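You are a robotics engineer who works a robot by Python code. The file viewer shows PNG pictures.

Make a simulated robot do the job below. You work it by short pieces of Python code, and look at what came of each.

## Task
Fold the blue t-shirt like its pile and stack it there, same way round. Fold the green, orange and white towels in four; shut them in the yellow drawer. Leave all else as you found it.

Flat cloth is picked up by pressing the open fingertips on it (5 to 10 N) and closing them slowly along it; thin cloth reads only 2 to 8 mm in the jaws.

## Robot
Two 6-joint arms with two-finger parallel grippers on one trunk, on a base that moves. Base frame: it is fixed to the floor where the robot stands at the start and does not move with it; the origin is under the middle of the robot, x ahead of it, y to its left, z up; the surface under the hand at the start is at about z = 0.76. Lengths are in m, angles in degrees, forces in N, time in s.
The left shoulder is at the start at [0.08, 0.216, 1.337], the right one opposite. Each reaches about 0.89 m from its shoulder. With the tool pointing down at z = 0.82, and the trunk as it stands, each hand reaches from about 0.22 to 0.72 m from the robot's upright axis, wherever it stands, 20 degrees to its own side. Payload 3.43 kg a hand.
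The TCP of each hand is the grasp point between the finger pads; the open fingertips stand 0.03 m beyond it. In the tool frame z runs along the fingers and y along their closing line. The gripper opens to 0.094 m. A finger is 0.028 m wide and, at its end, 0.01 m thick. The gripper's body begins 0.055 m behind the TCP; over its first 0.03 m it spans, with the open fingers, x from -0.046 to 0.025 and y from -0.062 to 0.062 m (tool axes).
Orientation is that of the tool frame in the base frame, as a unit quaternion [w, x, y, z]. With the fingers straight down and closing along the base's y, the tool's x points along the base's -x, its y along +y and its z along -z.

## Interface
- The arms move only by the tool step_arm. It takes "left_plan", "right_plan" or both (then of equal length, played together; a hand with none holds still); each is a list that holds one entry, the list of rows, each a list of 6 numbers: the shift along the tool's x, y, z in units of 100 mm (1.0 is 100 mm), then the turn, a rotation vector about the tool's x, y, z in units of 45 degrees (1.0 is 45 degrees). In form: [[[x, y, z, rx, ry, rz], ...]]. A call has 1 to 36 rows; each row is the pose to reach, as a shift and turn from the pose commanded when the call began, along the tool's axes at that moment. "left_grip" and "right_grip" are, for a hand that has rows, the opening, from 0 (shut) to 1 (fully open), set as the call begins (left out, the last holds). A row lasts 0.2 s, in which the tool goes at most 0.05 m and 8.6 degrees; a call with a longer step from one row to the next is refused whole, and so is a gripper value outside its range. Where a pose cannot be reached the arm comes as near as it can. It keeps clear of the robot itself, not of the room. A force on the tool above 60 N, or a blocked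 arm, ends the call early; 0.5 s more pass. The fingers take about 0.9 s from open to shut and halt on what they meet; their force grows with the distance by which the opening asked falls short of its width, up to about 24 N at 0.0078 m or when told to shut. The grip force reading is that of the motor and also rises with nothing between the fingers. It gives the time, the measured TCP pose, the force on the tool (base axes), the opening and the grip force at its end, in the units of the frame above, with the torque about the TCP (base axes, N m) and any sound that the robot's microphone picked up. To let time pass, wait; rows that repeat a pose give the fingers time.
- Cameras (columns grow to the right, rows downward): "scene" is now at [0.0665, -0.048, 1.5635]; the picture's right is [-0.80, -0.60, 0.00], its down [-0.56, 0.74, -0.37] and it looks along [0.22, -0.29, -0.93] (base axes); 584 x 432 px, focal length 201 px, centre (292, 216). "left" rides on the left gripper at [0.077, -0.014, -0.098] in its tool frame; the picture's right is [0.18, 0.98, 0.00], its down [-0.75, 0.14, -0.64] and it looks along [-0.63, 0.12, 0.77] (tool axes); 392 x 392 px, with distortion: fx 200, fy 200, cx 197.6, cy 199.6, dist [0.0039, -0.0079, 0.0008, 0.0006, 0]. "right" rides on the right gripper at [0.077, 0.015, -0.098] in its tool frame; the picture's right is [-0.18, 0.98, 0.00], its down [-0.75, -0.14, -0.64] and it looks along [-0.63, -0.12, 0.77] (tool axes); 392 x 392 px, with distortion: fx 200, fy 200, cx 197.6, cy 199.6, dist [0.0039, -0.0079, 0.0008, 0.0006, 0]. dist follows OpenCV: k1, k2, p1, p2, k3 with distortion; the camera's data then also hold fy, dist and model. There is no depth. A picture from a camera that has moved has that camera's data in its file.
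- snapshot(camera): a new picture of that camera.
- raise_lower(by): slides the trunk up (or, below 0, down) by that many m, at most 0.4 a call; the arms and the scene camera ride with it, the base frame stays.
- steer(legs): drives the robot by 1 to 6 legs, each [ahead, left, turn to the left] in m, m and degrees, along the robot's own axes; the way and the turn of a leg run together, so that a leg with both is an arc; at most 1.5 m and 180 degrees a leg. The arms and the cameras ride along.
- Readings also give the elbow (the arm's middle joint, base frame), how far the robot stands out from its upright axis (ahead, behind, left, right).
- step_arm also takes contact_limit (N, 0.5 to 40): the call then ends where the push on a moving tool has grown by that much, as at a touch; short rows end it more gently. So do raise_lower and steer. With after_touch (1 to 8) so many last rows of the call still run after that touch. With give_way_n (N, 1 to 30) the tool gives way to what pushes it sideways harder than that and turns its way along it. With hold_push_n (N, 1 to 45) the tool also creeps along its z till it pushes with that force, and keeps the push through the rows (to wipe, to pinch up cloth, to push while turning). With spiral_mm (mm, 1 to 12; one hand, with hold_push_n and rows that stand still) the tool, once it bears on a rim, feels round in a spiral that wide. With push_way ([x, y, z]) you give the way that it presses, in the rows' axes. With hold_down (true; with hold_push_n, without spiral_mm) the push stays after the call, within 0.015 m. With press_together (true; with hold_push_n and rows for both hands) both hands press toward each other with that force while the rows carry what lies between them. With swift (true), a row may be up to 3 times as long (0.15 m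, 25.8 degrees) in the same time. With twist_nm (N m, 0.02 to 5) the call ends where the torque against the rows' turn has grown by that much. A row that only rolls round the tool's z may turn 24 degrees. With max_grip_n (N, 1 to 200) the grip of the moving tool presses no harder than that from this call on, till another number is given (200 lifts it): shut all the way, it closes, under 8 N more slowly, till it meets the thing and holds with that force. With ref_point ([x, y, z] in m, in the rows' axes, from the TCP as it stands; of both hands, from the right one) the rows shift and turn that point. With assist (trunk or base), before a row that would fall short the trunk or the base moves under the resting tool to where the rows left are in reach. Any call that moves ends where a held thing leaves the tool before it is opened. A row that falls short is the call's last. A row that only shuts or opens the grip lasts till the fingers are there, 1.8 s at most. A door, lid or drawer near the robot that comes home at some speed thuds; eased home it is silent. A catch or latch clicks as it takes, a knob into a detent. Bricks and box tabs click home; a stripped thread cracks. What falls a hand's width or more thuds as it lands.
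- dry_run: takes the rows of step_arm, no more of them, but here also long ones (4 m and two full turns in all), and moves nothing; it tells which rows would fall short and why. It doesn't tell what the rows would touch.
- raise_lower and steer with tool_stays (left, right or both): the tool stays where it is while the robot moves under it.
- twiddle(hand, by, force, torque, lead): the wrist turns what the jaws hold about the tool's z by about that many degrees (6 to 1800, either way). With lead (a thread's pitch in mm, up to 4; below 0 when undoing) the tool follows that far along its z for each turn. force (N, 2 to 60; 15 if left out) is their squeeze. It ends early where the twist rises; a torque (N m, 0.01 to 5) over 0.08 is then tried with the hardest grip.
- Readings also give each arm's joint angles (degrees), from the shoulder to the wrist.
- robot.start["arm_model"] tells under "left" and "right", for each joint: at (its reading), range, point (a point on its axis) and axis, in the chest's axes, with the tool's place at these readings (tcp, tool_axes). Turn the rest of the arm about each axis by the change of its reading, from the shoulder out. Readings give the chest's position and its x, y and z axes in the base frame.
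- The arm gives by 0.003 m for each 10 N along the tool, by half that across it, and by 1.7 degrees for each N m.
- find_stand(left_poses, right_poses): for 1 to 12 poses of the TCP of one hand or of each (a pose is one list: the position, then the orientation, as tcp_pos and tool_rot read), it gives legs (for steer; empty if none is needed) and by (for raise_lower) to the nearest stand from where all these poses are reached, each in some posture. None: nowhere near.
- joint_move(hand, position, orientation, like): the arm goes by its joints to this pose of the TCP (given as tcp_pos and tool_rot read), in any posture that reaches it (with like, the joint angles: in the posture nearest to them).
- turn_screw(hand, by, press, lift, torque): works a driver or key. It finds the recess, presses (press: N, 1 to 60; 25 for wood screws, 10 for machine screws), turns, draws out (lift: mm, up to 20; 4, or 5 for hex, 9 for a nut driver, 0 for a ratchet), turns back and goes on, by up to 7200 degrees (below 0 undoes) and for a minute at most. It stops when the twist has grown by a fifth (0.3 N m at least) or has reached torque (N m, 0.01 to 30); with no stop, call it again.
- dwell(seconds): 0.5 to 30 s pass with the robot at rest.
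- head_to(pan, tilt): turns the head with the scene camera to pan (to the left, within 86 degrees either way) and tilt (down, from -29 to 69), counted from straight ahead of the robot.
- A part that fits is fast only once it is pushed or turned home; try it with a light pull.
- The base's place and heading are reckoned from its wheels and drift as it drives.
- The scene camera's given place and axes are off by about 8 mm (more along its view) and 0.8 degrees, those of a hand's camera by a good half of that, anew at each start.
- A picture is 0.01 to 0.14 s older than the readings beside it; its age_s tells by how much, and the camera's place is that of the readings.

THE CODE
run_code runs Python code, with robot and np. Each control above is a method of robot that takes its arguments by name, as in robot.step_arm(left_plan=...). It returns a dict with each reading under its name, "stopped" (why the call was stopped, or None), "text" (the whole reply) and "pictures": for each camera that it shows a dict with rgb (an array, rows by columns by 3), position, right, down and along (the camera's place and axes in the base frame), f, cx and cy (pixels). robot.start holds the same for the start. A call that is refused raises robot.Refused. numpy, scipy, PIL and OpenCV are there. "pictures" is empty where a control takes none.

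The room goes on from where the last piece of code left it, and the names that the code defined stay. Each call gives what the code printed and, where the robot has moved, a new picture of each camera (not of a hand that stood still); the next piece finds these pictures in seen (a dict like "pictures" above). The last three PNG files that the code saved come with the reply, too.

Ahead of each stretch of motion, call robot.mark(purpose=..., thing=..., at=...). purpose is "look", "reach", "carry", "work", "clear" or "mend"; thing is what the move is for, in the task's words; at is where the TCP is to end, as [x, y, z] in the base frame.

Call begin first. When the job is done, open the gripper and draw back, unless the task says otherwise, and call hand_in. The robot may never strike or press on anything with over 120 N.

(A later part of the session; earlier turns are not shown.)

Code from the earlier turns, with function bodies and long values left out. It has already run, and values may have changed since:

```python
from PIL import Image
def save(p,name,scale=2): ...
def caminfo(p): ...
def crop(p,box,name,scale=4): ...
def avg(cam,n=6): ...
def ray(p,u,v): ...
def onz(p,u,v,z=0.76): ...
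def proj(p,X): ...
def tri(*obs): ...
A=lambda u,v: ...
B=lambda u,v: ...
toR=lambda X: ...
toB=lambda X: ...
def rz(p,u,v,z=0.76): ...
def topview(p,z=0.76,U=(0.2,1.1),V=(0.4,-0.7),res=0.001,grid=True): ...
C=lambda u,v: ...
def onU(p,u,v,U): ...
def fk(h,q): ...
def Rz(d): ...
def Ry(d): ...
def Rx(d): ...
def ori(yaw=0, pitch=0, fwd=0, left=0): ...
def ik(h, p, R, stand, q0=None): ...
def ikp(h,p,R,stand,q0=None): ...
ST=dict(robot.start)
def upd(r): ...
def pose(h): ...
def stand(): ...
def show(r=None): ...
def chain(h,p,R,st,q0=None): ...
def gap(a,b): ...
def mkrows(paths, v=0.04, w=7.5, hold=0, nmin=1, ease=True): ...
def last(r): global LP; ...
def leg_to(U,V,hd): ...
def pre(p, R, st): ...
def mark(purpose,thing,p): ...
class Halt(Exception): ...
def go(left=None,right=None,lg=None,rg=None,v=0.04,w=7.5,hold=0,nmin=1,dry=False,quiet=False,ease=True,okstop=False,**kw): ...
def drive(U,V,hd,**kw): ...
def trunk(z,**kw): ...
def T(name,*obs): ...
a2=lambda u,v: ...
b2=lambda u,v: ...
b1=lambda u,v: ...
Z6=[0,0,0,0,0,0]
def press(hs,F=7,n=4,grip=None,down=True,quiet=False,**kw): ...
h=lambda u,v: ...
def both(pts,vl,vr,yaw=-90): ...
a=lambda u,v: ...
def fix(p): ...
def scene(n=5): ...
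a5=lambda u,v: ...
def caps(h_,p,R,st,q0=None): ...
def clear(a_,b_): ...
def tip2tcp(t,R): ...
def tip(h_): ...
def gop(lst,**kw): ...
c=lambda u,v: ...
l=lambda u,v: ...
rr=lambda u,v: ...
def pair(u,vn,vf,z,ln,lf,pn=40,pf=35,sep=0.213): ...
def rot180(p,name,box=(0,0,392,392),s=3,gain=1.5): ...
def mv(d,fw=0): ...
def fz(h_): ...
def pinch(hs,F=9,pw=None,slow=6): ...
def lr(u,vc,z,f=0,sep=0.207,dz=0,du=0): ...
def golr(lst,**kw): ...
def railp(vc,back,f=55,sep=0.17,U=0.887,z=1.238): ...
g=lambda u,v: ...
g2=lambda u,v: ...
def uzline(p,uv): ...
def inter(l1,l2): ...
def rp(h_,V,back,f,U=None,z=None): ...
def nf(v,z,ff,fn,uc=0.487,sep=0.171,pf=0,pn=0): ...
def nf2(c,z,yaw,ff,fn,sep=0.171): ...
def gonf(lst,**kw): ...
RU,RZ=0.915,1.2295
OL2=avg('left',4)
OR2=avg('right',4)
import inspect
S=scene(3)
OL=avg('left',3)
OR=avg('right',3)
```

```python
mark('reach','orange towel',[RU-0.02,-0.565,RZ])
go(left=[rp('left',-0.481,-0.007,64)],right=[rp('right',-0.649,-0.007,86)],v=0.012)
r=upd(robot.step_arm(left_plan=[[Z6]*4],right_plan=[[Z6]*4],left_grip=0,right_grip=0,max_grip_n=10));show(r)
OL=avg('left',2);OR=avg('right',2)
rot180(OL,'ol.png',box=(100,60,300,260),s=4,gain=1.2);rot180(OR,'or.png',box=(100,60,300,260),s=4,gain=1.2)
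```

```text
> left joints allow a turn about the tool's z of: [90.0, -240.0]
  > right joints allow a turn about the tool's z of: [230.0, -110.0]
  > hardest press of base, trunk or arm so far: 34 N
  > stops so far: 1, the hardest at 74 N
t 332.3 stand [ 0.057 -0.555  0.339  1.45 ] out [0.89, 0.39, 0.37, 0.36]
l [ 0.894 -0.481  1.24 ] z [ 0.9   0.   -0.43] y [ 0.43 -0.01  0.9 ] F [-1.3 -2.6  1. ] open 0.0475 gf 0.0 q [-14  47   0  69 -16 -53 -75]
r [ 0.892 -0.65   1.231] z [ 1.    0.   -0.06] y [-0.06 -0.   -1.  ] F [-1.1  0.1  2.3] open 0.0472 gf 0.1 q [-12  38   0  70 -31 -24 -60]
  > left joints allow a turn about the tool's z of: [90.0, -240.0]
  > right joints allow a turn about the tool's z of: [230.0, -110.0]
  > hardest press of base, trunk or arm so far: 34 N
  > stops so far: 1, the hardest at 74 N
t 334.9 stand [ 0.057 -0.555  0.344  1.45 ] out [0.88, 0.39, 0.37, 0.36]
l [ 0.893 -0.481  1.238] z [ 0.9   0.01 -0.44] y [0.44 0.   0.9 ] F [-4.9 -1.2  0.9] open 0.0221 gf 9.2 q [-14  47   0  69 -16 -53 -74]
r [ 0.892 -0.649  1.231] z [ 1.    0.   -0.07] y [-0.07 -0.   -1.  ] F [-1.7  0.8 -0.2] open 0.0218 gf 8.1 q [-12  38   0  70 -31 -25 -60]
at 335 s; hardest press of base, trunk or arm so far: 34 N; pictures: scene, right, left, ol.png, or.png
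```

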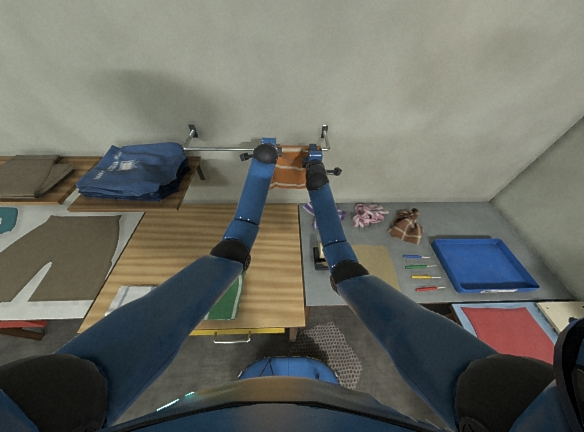

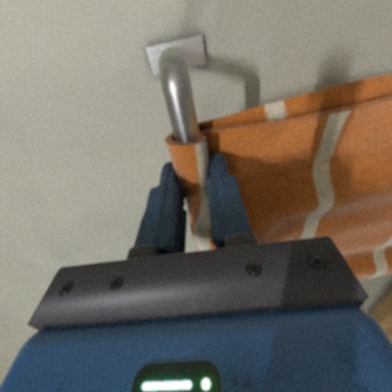

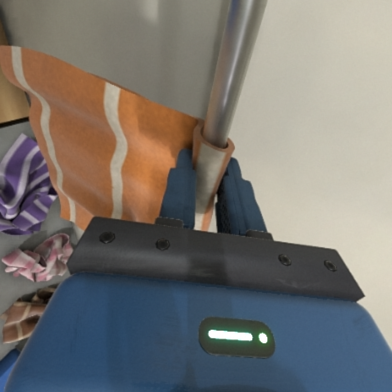

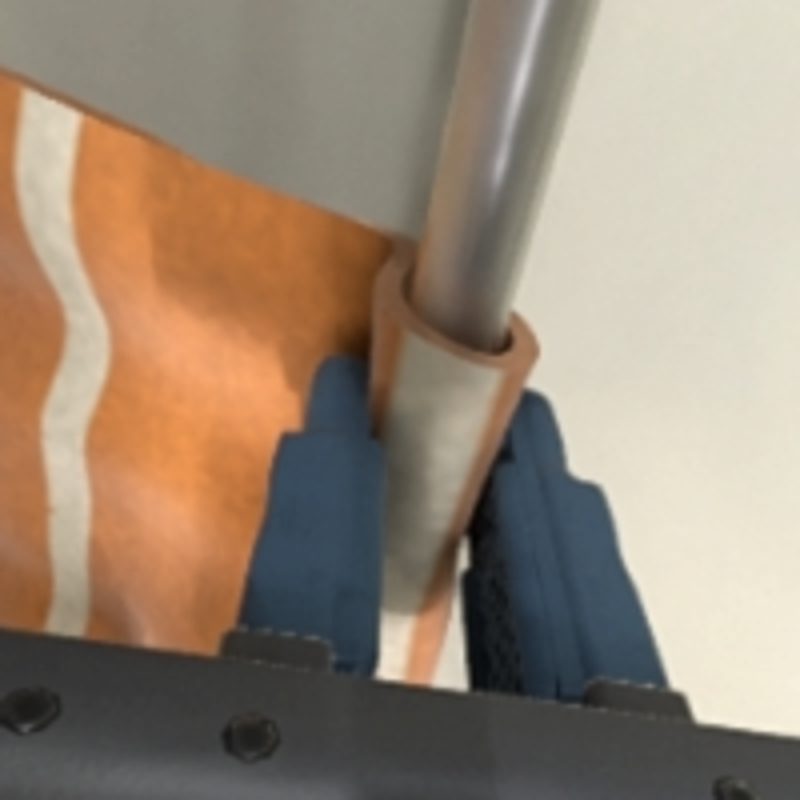

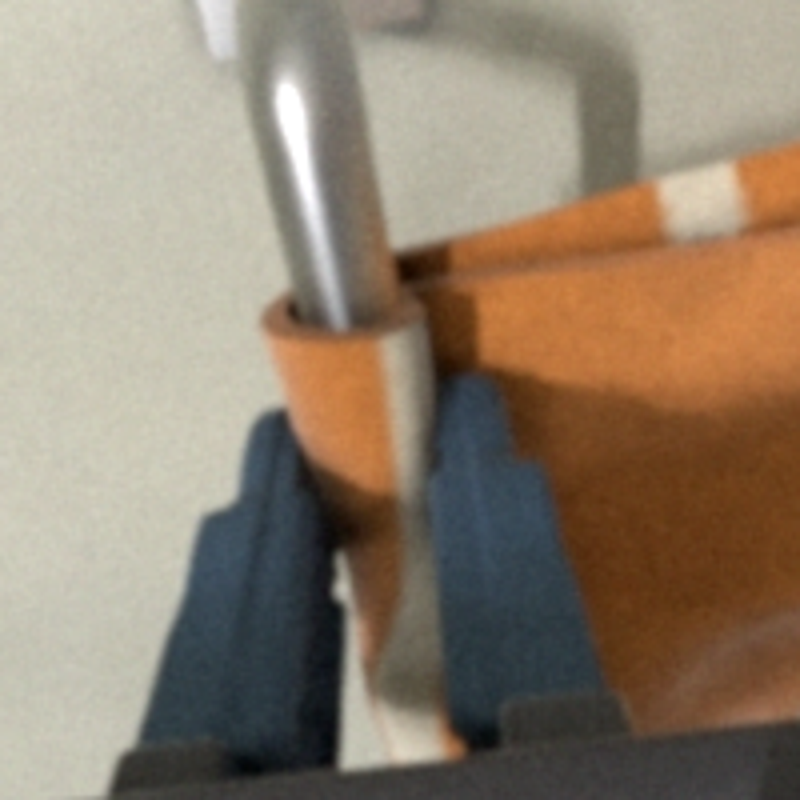

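```python
mark('work','orange towel',[RU-0.045,-0.565,RZ])
go(left=[rp('left',-0.481,0.015,64)],right=[rp('right',-0.649,0.015,86)],v=0.0018,hold=2,max_grip_n=14,lg=0,rg=0,okstop=True)
OL=avg('left',2);OR=avg('right',2)
rot180(OL,'ol.png',box=(100,60,300,260),s=4,gain=1.2);rot180(OR,'or.png',box=(100,60,300,260),s=4,gain=1.2)
```

```text
> left joints allow a turn about the tool's z of: [90.0, -250.0]
  > right joints allow a turn about the tool's z of: [230.0, -110.0]
  > hardest press of base, trunk or arm so far: 34 N
  > stops so far: 1, the hardest at 74 N
t 338.2 stand [ 0.055 -0.555  0.339  1.45 ] out [0.86, 0.39, 0.37, 0.36]
l [ 0.874 -0.481  1.257] z [ 0.9  -0.   -0.43] y [ 0.43 -0.01  0.9 ] F [-6.1 -0.9  2.7] open 0.0069 gf 13.2 q [-14  45   0  76 -15 -58 -77]
r [ 0.869 -0.649  1.233] z [ 1.   -0.   -0.07] y [-0.07  0.   -1.  ] F [ 2.5 -0.3  0.1] open 0.0086 gf 13.4 q [-13  34   0  77 -29 -28 -62]
at 339 s; hardest press of base, trunk or arm so far: 34 N; pictures: scene, right, left, ol.png, or.png
```

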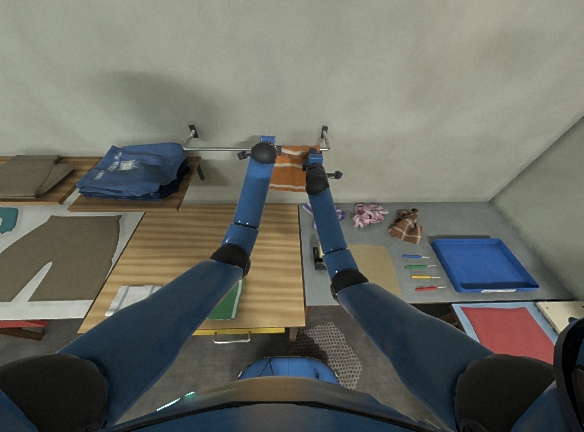

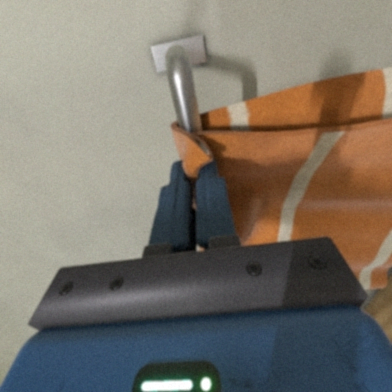

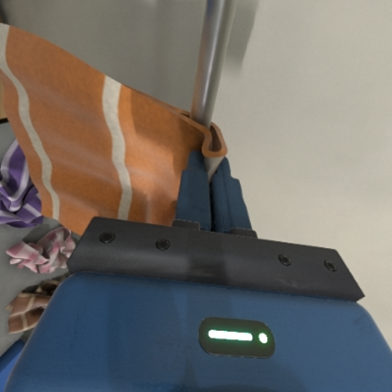

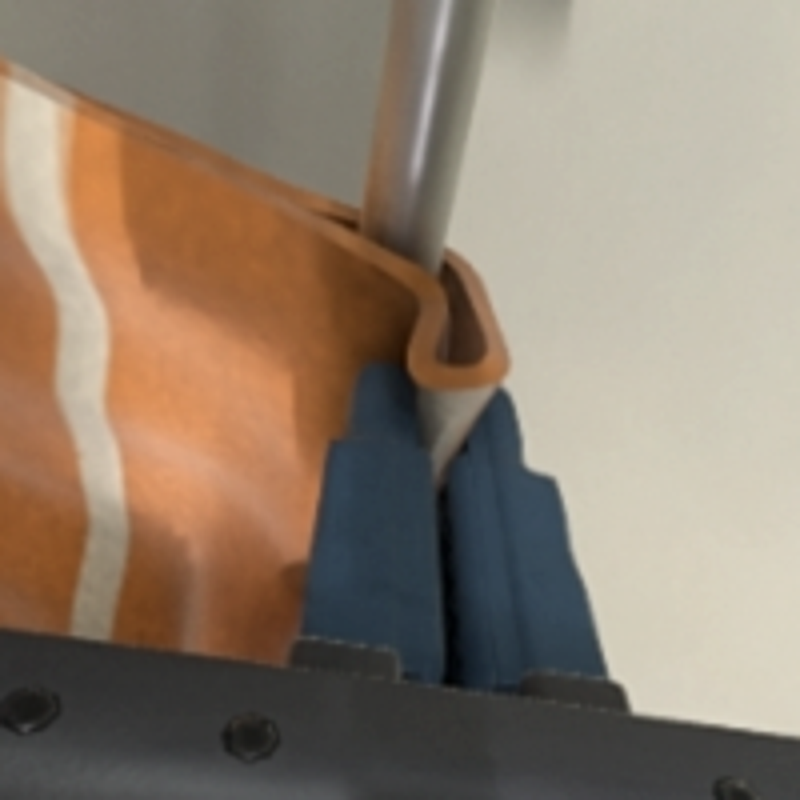

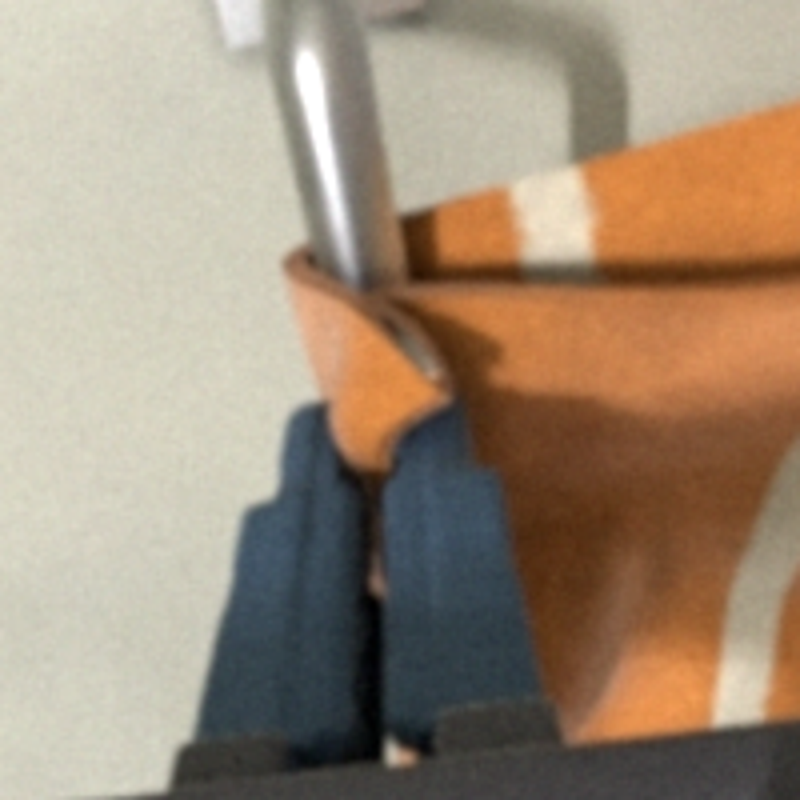

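```python
vc,sep=-0.565,0.168
mark('carry','orange towel',[0.68,vc,1.39])
golr([(0.855,vc,1.30,62,sep),(0.775,vc,1.36,58,sep),(0.70,vc,1.375,58,sep)],v=0.025,max_grip_n=200,lg=0,rg=0)
S=scene(2);save(S,'s.png',2)
```

```text
> left joints allow a turn about the tool's z of: [80.0, -250.0]
  > right joints allow a turn about the tool's z of: [250.0, -80.0]
  > hardest press of base, trunk or arm so far: 34 N
  > stops so far: 1, the hardest at 74 N
t 342.4 stand [ 0.057 -0.556  0.339  1.45 ] out [0.66, 0.39, 0.37, 0.36]
l [ 0.676 -0.481  1.387] z [ 0.85 -0.   -0.53] y [0.53 0.   0.85] F [-1.3 -1.4  0.4] open 0.0054 gf 24.7 q [ -21   42    0  122  -19 -107  -85]
r [ 0.675 -0.65   1.39 ] z [ 0.85 -0.   -0.53] y [-0.53 -0.   -0.85] F [2.6 0.7 1.6] open 0.0053 gf 23.9 q [ -18   41    0  124  -16 -108  -85]
at 343 s; hardest press of base, trunk or arm so far: 34 N; pictures: scene, right, left, s.png
```

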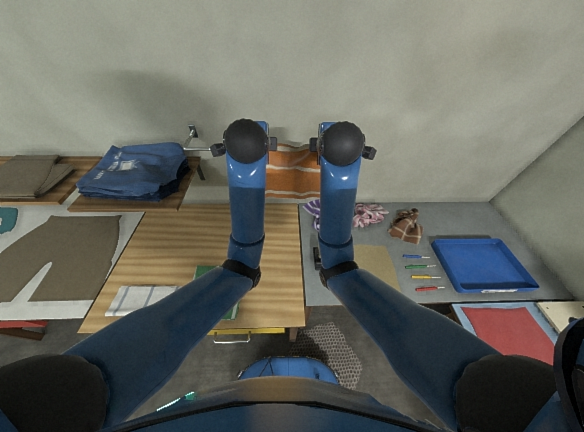

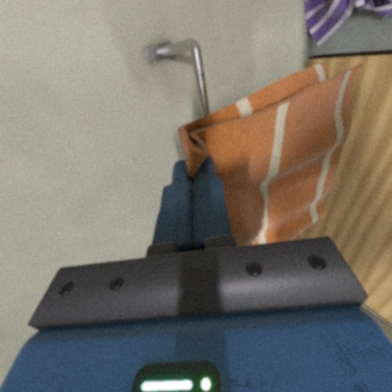

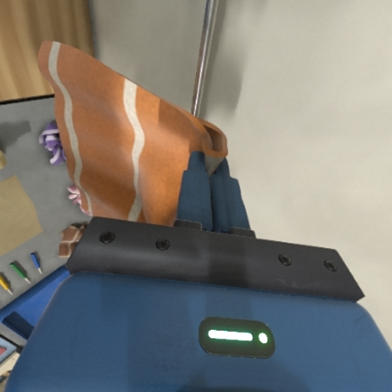

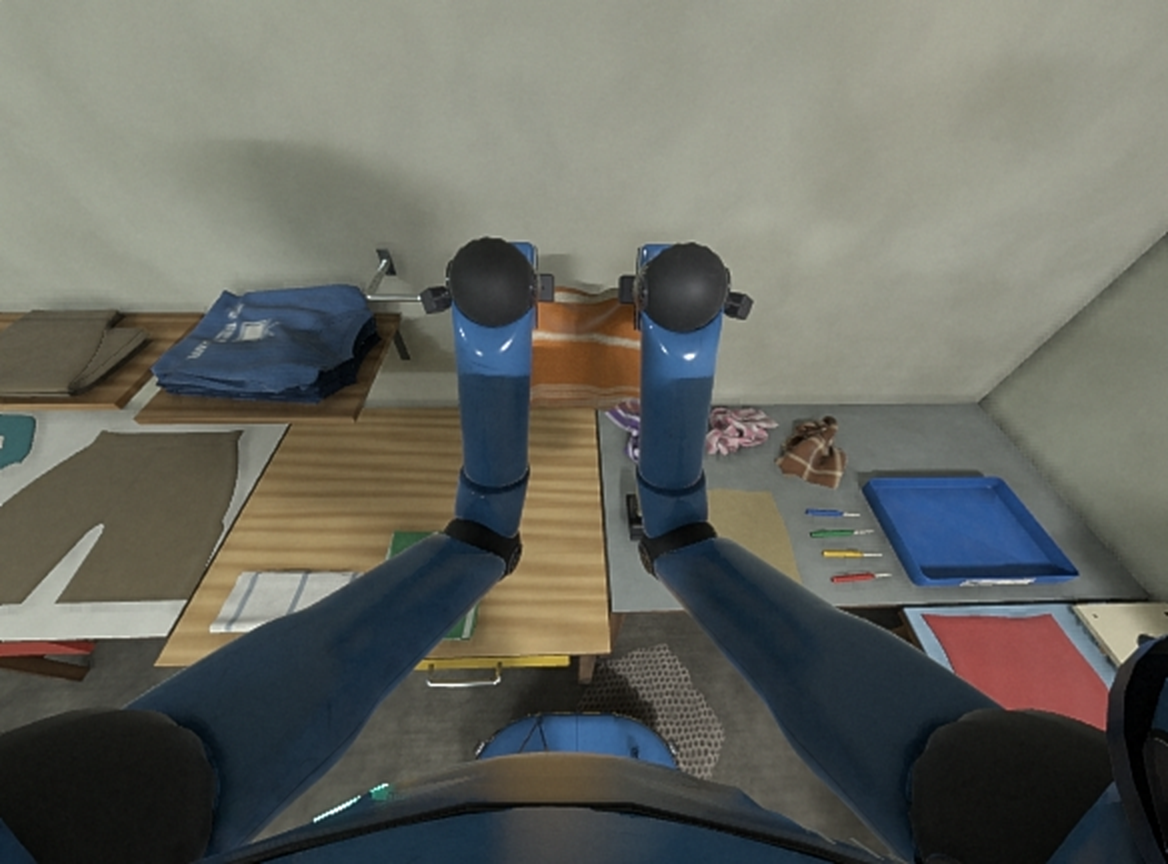

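```python
S=scene(4)
tv=topview(S,0.76,U=(0.2,0.9),V=(0.3,-0.9),res=0.001)
print(type(tv))
try: tv.save('tv.png')
except Exception as e: Image.fromarray(tv).save('tv.png')
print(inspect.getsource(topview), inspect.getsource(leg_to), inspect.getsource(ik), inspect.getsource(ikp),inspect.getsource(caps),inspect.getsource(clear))
```

```text
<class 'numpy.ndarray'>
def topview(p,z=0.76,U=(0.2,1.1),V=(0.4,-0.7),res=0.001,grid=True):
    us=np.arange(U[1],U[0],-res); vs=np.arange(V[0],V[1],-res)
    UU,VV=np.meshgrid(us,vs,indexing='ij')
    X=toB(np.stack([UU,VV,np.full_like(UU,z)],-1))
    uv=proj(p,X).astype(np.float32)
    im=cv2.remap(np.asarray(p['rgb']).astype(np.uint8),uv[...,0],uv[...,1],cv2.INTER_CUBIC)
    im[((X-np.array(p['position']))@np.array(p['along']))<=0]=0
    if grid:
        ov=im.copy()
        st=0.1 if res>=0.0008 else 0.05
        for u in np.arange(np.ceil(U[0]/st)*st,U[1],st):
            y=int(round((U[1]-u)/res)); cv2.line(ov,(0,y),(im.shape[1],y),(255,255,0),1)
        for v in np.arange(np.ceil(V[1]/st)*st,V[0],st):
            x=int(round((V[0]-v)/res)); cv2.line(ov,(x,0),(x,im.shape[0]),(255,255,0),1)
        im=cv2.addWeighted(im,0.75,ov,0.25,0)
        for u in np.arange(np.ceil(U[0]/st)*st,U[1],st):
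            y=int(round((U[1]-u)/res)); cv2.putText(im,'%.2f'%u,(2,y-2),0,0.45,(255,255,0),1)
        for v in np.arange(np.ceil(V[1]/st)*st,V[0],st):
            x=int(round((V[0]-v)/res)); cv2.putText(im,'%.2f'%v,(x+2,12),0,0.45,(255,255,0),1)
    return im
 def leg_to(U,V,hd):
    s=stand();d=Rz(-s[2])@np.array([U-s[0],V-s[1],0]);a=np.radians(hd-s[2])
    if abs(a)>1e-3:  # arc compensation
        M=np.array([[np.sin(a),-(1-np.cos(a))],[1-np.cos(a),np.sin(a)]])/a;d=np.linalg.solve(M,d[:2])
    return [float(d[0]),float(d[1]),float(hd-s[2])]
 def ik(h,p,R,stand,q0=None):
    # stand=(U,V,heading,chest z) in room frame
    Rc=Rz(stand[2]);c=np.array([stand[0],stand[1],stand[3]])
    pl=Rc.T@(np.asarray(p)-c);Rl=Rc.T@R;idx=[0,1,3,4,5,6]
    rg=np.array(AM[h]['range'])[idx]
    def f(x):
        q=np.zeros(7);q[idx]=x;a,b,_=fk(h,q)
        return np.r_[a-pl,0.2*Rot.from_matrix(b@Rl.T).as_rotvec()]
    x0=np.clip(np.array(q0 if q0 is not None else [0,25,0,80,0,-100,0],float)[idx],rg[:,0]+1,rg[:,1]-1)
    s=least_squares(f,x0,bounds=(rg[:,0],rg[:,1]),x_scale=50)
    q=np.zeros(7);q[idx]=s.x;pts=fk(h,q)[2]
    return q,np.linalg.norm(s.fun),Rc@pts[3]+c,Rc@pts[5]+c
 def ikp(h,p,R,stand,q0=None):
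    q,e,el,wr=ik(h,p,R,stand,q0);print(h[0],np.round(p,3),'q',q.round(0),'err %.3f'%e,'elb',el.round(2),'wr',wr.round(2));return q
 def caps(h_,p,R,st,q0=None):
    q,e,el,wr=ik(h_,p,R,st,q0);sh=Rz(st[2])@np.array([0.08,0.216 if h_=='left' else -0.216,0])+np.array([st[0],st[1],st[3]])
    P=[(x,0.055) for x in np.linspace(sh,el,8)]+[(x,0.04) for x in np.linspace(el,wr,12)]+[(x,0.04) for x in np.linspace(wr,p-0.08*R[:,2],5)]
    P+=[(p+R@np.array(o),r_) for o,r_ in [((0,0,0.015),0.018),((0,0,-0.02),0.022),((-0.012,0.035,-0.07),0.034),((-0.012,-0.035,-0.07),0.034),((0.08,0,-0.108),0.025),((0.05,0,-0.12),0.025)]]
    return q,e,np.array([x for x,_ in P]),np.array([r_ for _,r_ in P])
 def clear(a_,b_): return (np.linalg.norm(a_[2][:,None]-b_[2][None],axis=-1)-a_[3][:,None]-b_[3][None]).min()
at 346 s; hardest press of base, trunk or arm so far: 34 N; pictures: tv.png
```

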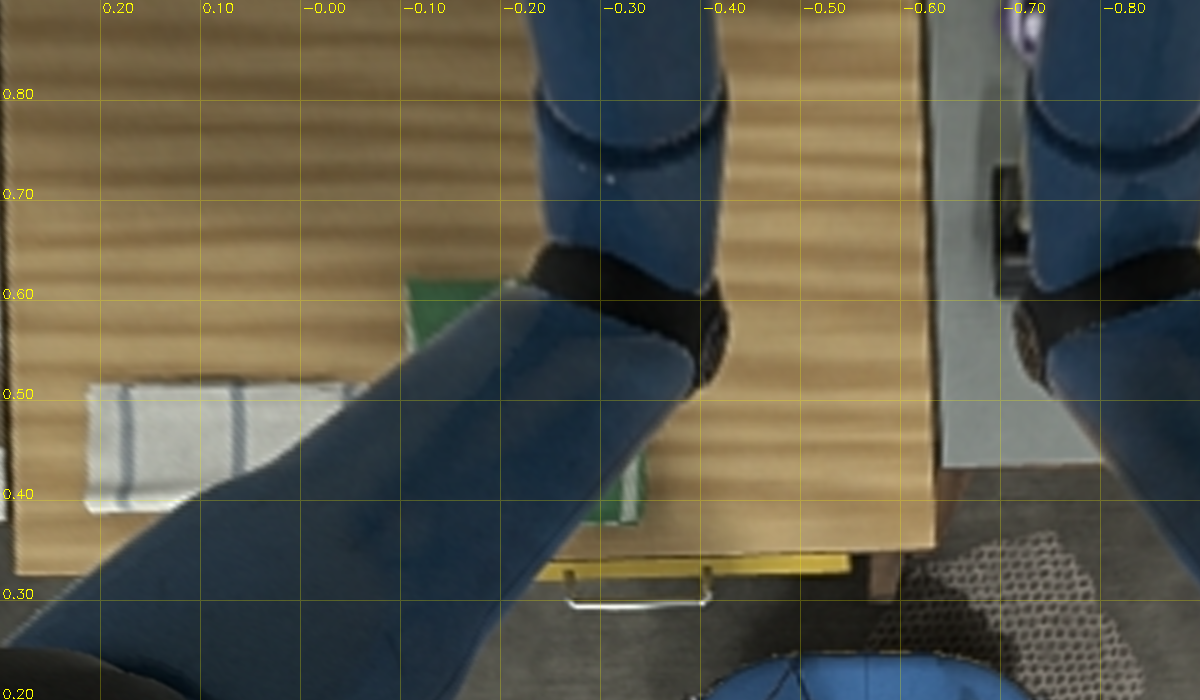

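```python
mark('carry','orange towel',[0.49,-0.40,0.81])
drive(0.0,-0.13,-42)
trunk(1.35)
S=scene(4);save(S,'s.png',2)
Image.fromarray(topview(S,0.76,U=(0.2,0.9),V=(0.3,-0.9),res=0.001)).save('tv.png')
```

```text
> hardest press of base, trunk or arm so far: 34 N
  > stops so far: 1, the hardest at 74 N
t 349.1 stand [ -0.012  -0.143 -41.431   1.447] out [0.66, 0.39, 0.37, 0.37]
l [ 0.517 -0.496  1.385] z [ 0.63 -0.56 -0.54] y [ 0.4  -0.36  0.84] F [-3.9 -0.7 -0.6] open 0.0053 gf 23.7 q [ -19   42    0  121  -16 -106  -85]
r [ 0.404 -0.62   1.388] z [ 0.63 -0.56 -0.53] y [-0.39  0.36 -0.85] F [-0.5 -0.7  0.8] open 0.0051 gf 23.7 q [ -20   42    0  121  -18 -107  -84]
  > hardest press of base, trunk or arm so far: 34 N
  > stops so far: 1, the hardest at 74 N
t 350.9 stand [ -0.011  -0.139 -41.427   1.35 ] out [0.66, 0.39, 0.37, 0.37]
l [ 0.518 -0.492  1.29 ] z [ 0.63 -0.56 -0.54] y [ 0.4  -0.36  0.84] F [-1.8  0.1  0.3] open 0.0053 gf 23.4 q [ -19   42    0  121  -16 -106  -85]
r [ 0.405 -0.616  1.293] z [ 0.63 -0.57 -0.53] y [-0.39  0.36 -0.85] F [-1.2 -0.2  0.5] open 0.0051 gf 24.2 q [ -20   43    0  121  -18 -107  -84]
at 352 s; hardest press of base, trunk or arm so far: 34 N; pictures: scene, right, left, s.png, tv.png
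```

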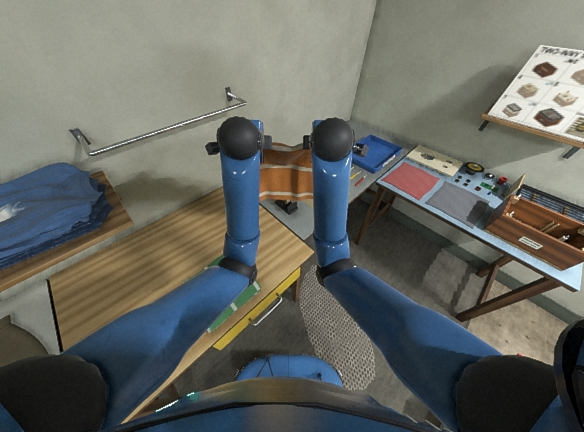

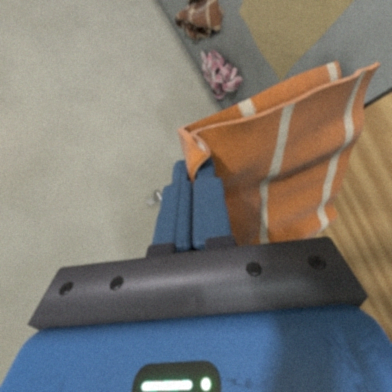

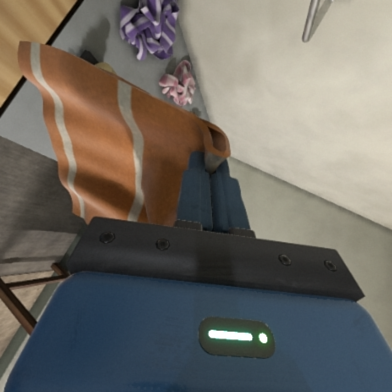

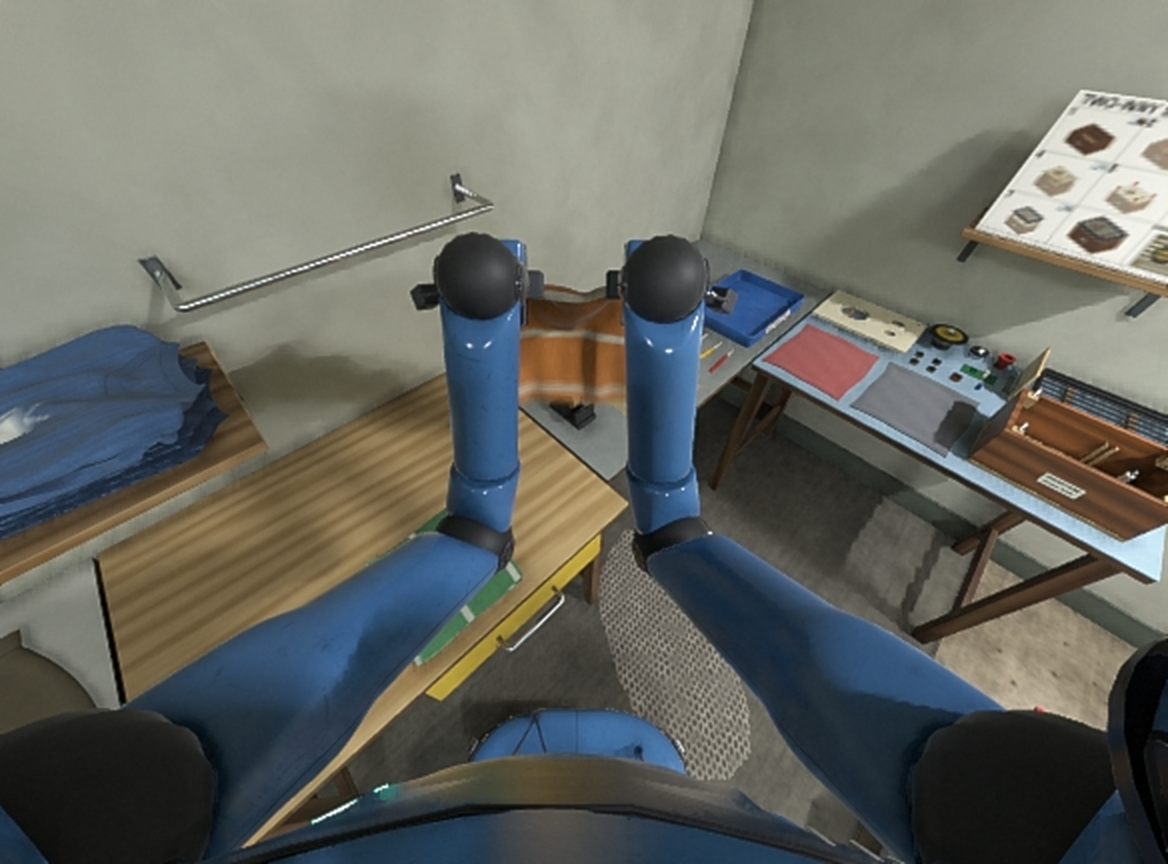

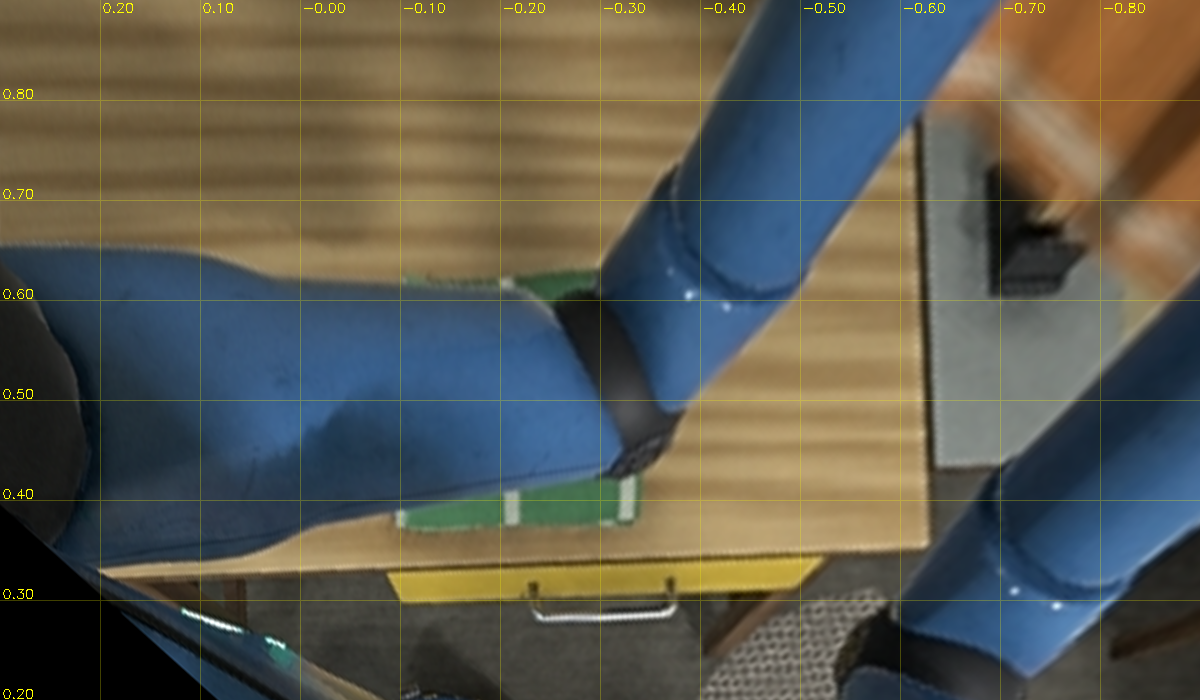

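```python
sep=0.168
gonf([((0.485,-0.595),1.14,-66,48,42,sep),((0.495,-0.615),1.02,-88,42,30,sep)],v=0.03)
S=scene(3);save(S,'s.png',2)
```

```text
> left joints allow a turn about the tool's z of: [40.0, -290.0]
  > right joints allow a turn about the tool's z of: [200.0, -140.0]
  > hardest press of base, trunk or arm so far: 34 N
  > stops so far: 1, the hardest at 74 N
t 357.5 stand [ -0.01   -0.139 -41.431   1.35 ] out [0.77, 0.39, 0.37, 0.37]
l [ 0.581 -0.591  1.042] z [ 0.02 -0.67 -0.74] y [ 0.03 -0.74  0.67] F [-1.9 -2.2 -0.8] open 0.0053 gf 23.8 q [  -6   41    0   73   26  -80 -127]
r [ 0.413 -0.602  1.046] z [ 0.02 -0.5  -0.87] y [-0.03  0.87 -0.5 ] F [-0.5 -0.2  0.8] open 0.0051 gf 23.9 q [ -25   36    0   89  -30 -111  -33]
at 358 s; hardest press of base, trunk or arm so far: 34 N; pictures: scene, right, left, s.png
```

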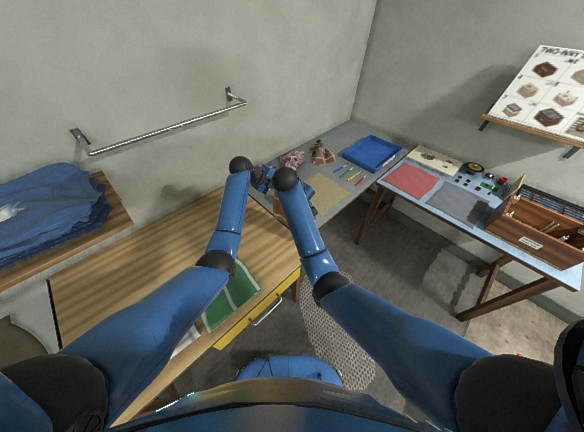

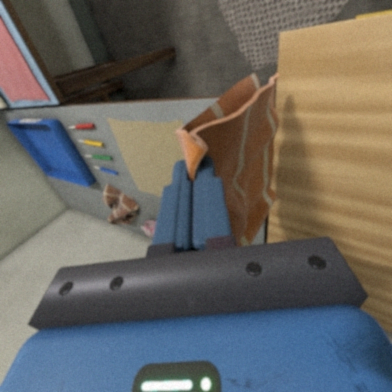

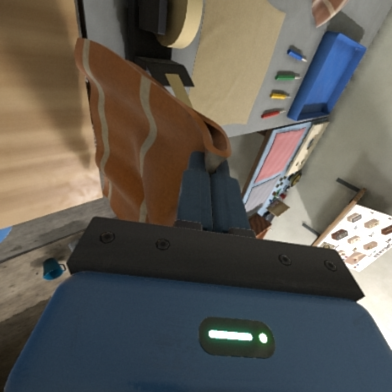

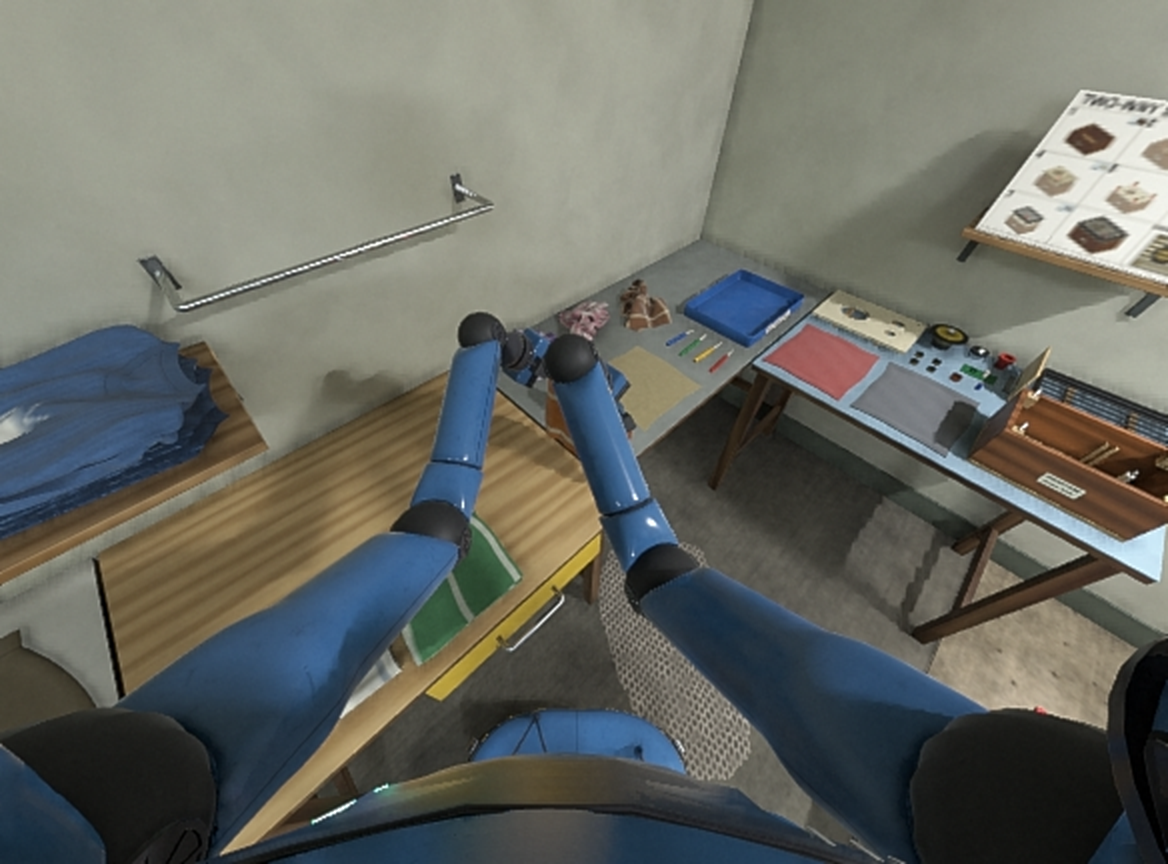

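```python
mark('work','orange towel',[0.49,-0.375,0.81])
gonf([((0.495,-0.602),0.992,-88,42,28,sep),((0.494,-0.562),0.95,-88,40,26,sep),((0.492,-0.492),0.88,-88,40,18,sep),((0.49,-0.423),0.814,-88,38,12,sep),((0.489,-0.388),0.787,-88,36,12,sep)],v=0.018)
S=scene(3);save(S,'s.png',2)
Image.fromarray(topview(S,0.765,U=(0.25,0.75),V=(-0.1,-0.75),res=0.0007)).save('tv.png')
```

```text
> left joints allow a turn about the tool's z of: [20.0, -320.0]
  > right joints allow a turn about the tool's z of: [170.0, -170.0]
  > hardest press of base, trunk or arm so far: 34 N
  > stops so far: 1, the hardest at 74 N
t 362.7 stand [ -0.011  -0.139 -41.431   1.35 ] out [0.62, 0.39, 0.37, 0.37]
l [ 0.573 -0.366  0.812] z [ 0.02 -0.58 -0.81] y [ 0.02 -0.81  0.58] F [-0.8 -0.5  1.5] open 0.0051 gf 24.7 q [  12   13    0   80   31  -74 -152]
r [ 0.405 -0.386  0.816] z [ 0.01 -0.21 -0.98] y [-0.03  0.98 -0.21] F [ 0.3 -1.5  1.3] open 0.0051 gf 23.6 q [-43  24   0  70 -12 -94  -1]
at 363 s; hardest press of base, trunk or arm so far: 34 N; pictures: scene, right, left, s.png, tv.png
```

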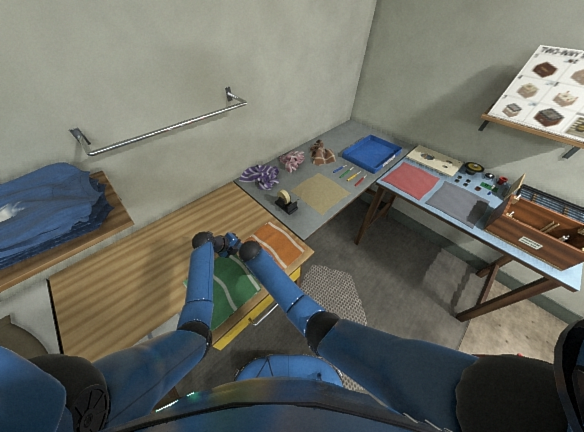

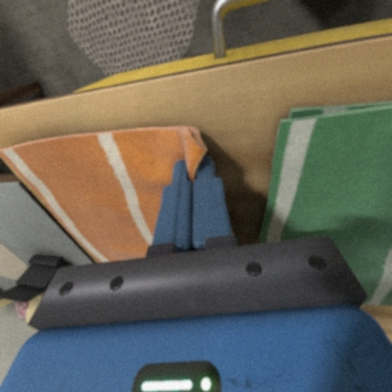

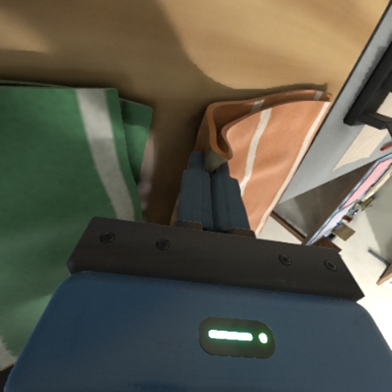

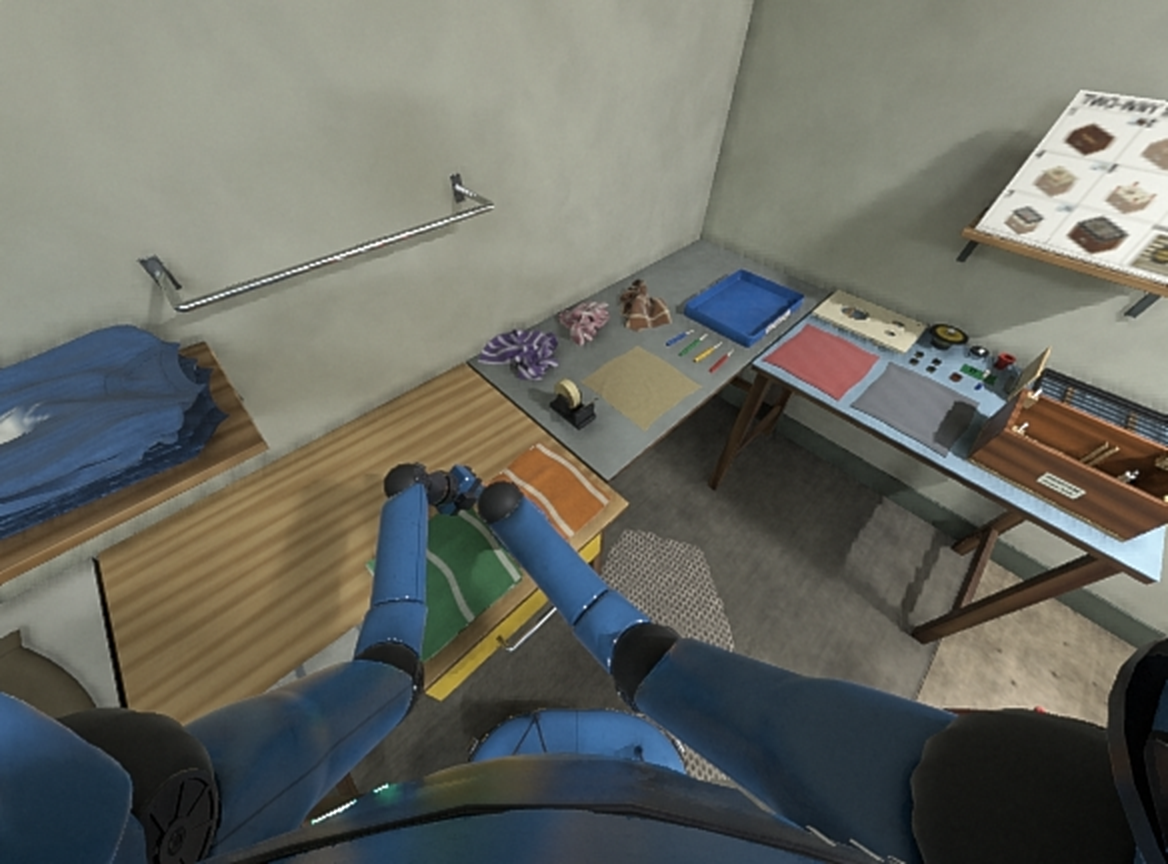

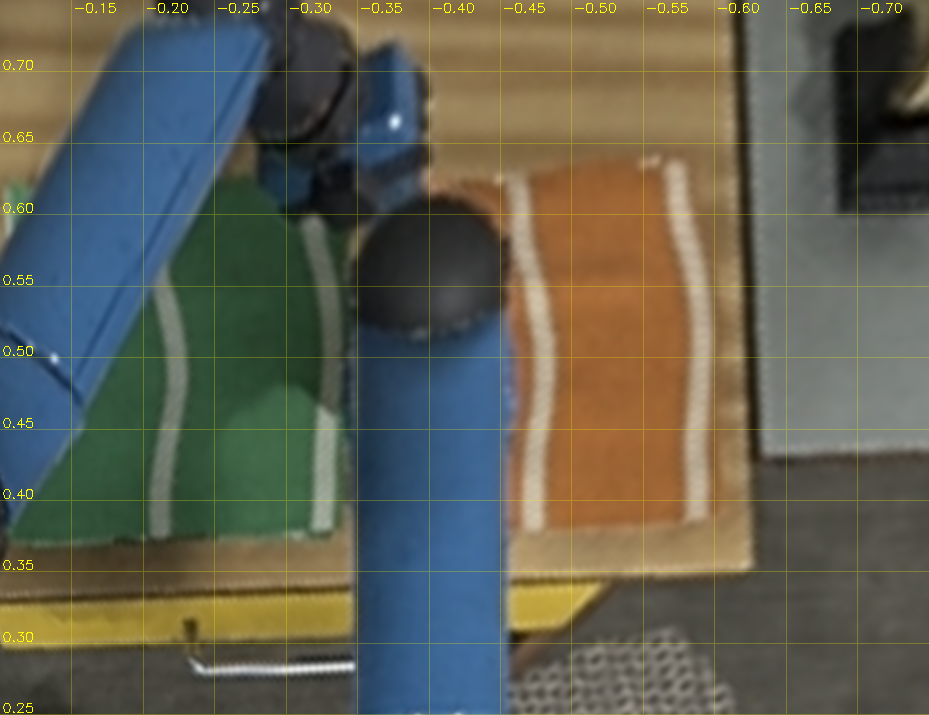

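```python
mark('clear','orange towel',[0.46,-0.37,0.97])
gonf([((0.489,-0.386),0.789,-88,36,12,sep)],lg=0.34,rg=0.34,nmin=3,quiet=True)
gonf([((0.489,-0.38),0.83,-88,36,12,sep),((0.47,-0.37),0.96,-72,32,16,0.21)],v=0.03)
S=scene(3);save(S,'s.png',2)
Image.fromarray(topview(S,0.765,U=(0.25,0.75),V=(-0.05,-0.7),res=0.0007)).save('tv.png')
```

```text
Traceback (most recent call last):
  File "code109", line 3, in <module>
    gonf([((0.489,-0.38),0.83,-88,36,12,sep),((0.47,-0.37),0.96,-72,32,16,0.21)],v=0.03)
    ~~~~^^^^^^^^^^^^^^^^^^^^^^^^^^^^^^^^^^^^^^^^^^^^^^^^^^^^^^^^^^^^^^^^^^^^^^^^^^^^^^^^
  File "code94", line 11, in gonf
    P=[nf2(*x) for x in lst];return go(left=[p[0] for p in P],right=[p[1] for p in P],**kw)
                                    ~~^^^^^^^^^^^^^^^^^^^^^^^^^^^^^^^^^^^^^^^^^^^^^^^^^^^^^
  File "code9", line 10, in go
    if 'fall short' in d['text'] and 'assist' not in kw: raise Halt(d['text'])
                                                         ^^^^^^^^^^^^^^^^^^^^^
Halt: right hand would fall short: row 6, 7 (row 6: joint 5 at its end (1 is at the shoulder); short by 0.023 m and 2.0 degrees; the last pose is in reach with the trunk moved by 0.05 m; with assist the robot looks for a place from which the rows are in reach)
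at 364 s; hardest press of base, trunk or arm so far: 34 N; pictures: scene, right, left
```

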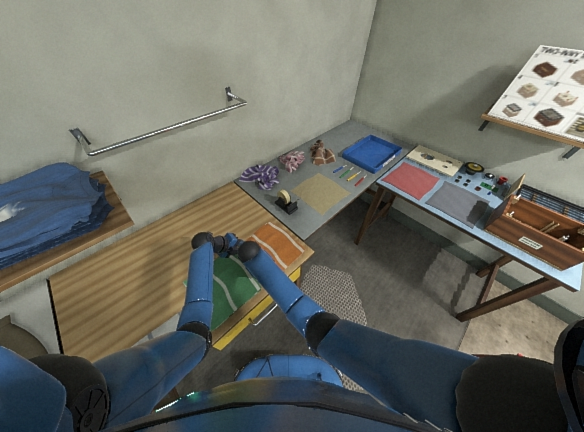

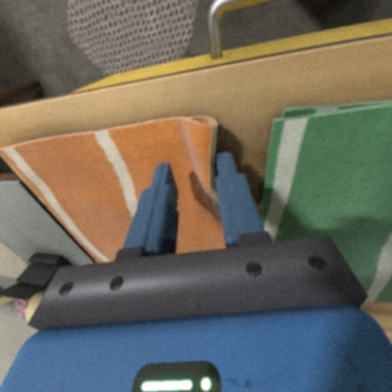

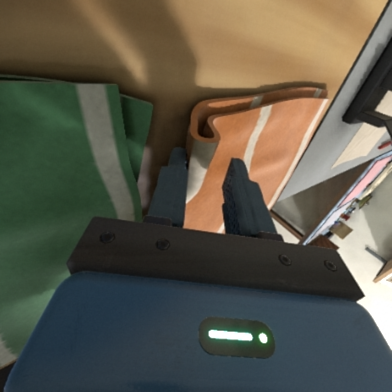

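```python
gonf([((0.489,-0.38),0.83,-88,36,14,sep),((0.47,-0.39),0.93,-74,34,28,0.20)],v=0.03)
S=scene(3);save(S,'s.png',2)
Image.fromarray(topview(S,0.765,U=(0.25,0.75),V=(-0.05,-0.7),res=0.0007)).save('tv.png')
```

```text
> left joints allow a turn about the tool's z of: [40.0, -290.0]
  > right joints allow a turn about the tool's z of: [190.0, -140.0]
  > hardest press of base, trunk or arm so far: 34 N
  > stops so far: 1, the hardest at 74 N
t 365.4 stand [ -0.011  -0.139 -41.431   1.35 ] out [0.61, 0.39, 0.37, 0.37]
l [ 0.562 -0.347  0.955] z [ 0.15 -0.53 -0.83] y [ 0.23 -0.8   0.56] F [-2.7 -2.6  1.3] open 0.0322 gf 0.0 q [  10   11    0  109   22  -93 -126]
r [ 0.369 -0.405  0.956] z [ 0.14 -0.45 -0.88] y [-0.25  0.85 -0.47] F [ 0.6  0.3 -0.5] open 0.0322 gf 0.0 q [ -47   17    0  102  -29 -110  -24]
at 365 s; hardest press of base, trunk or arm so far: 34 N; pictures: scene, right, left, s.png, tv.png
```

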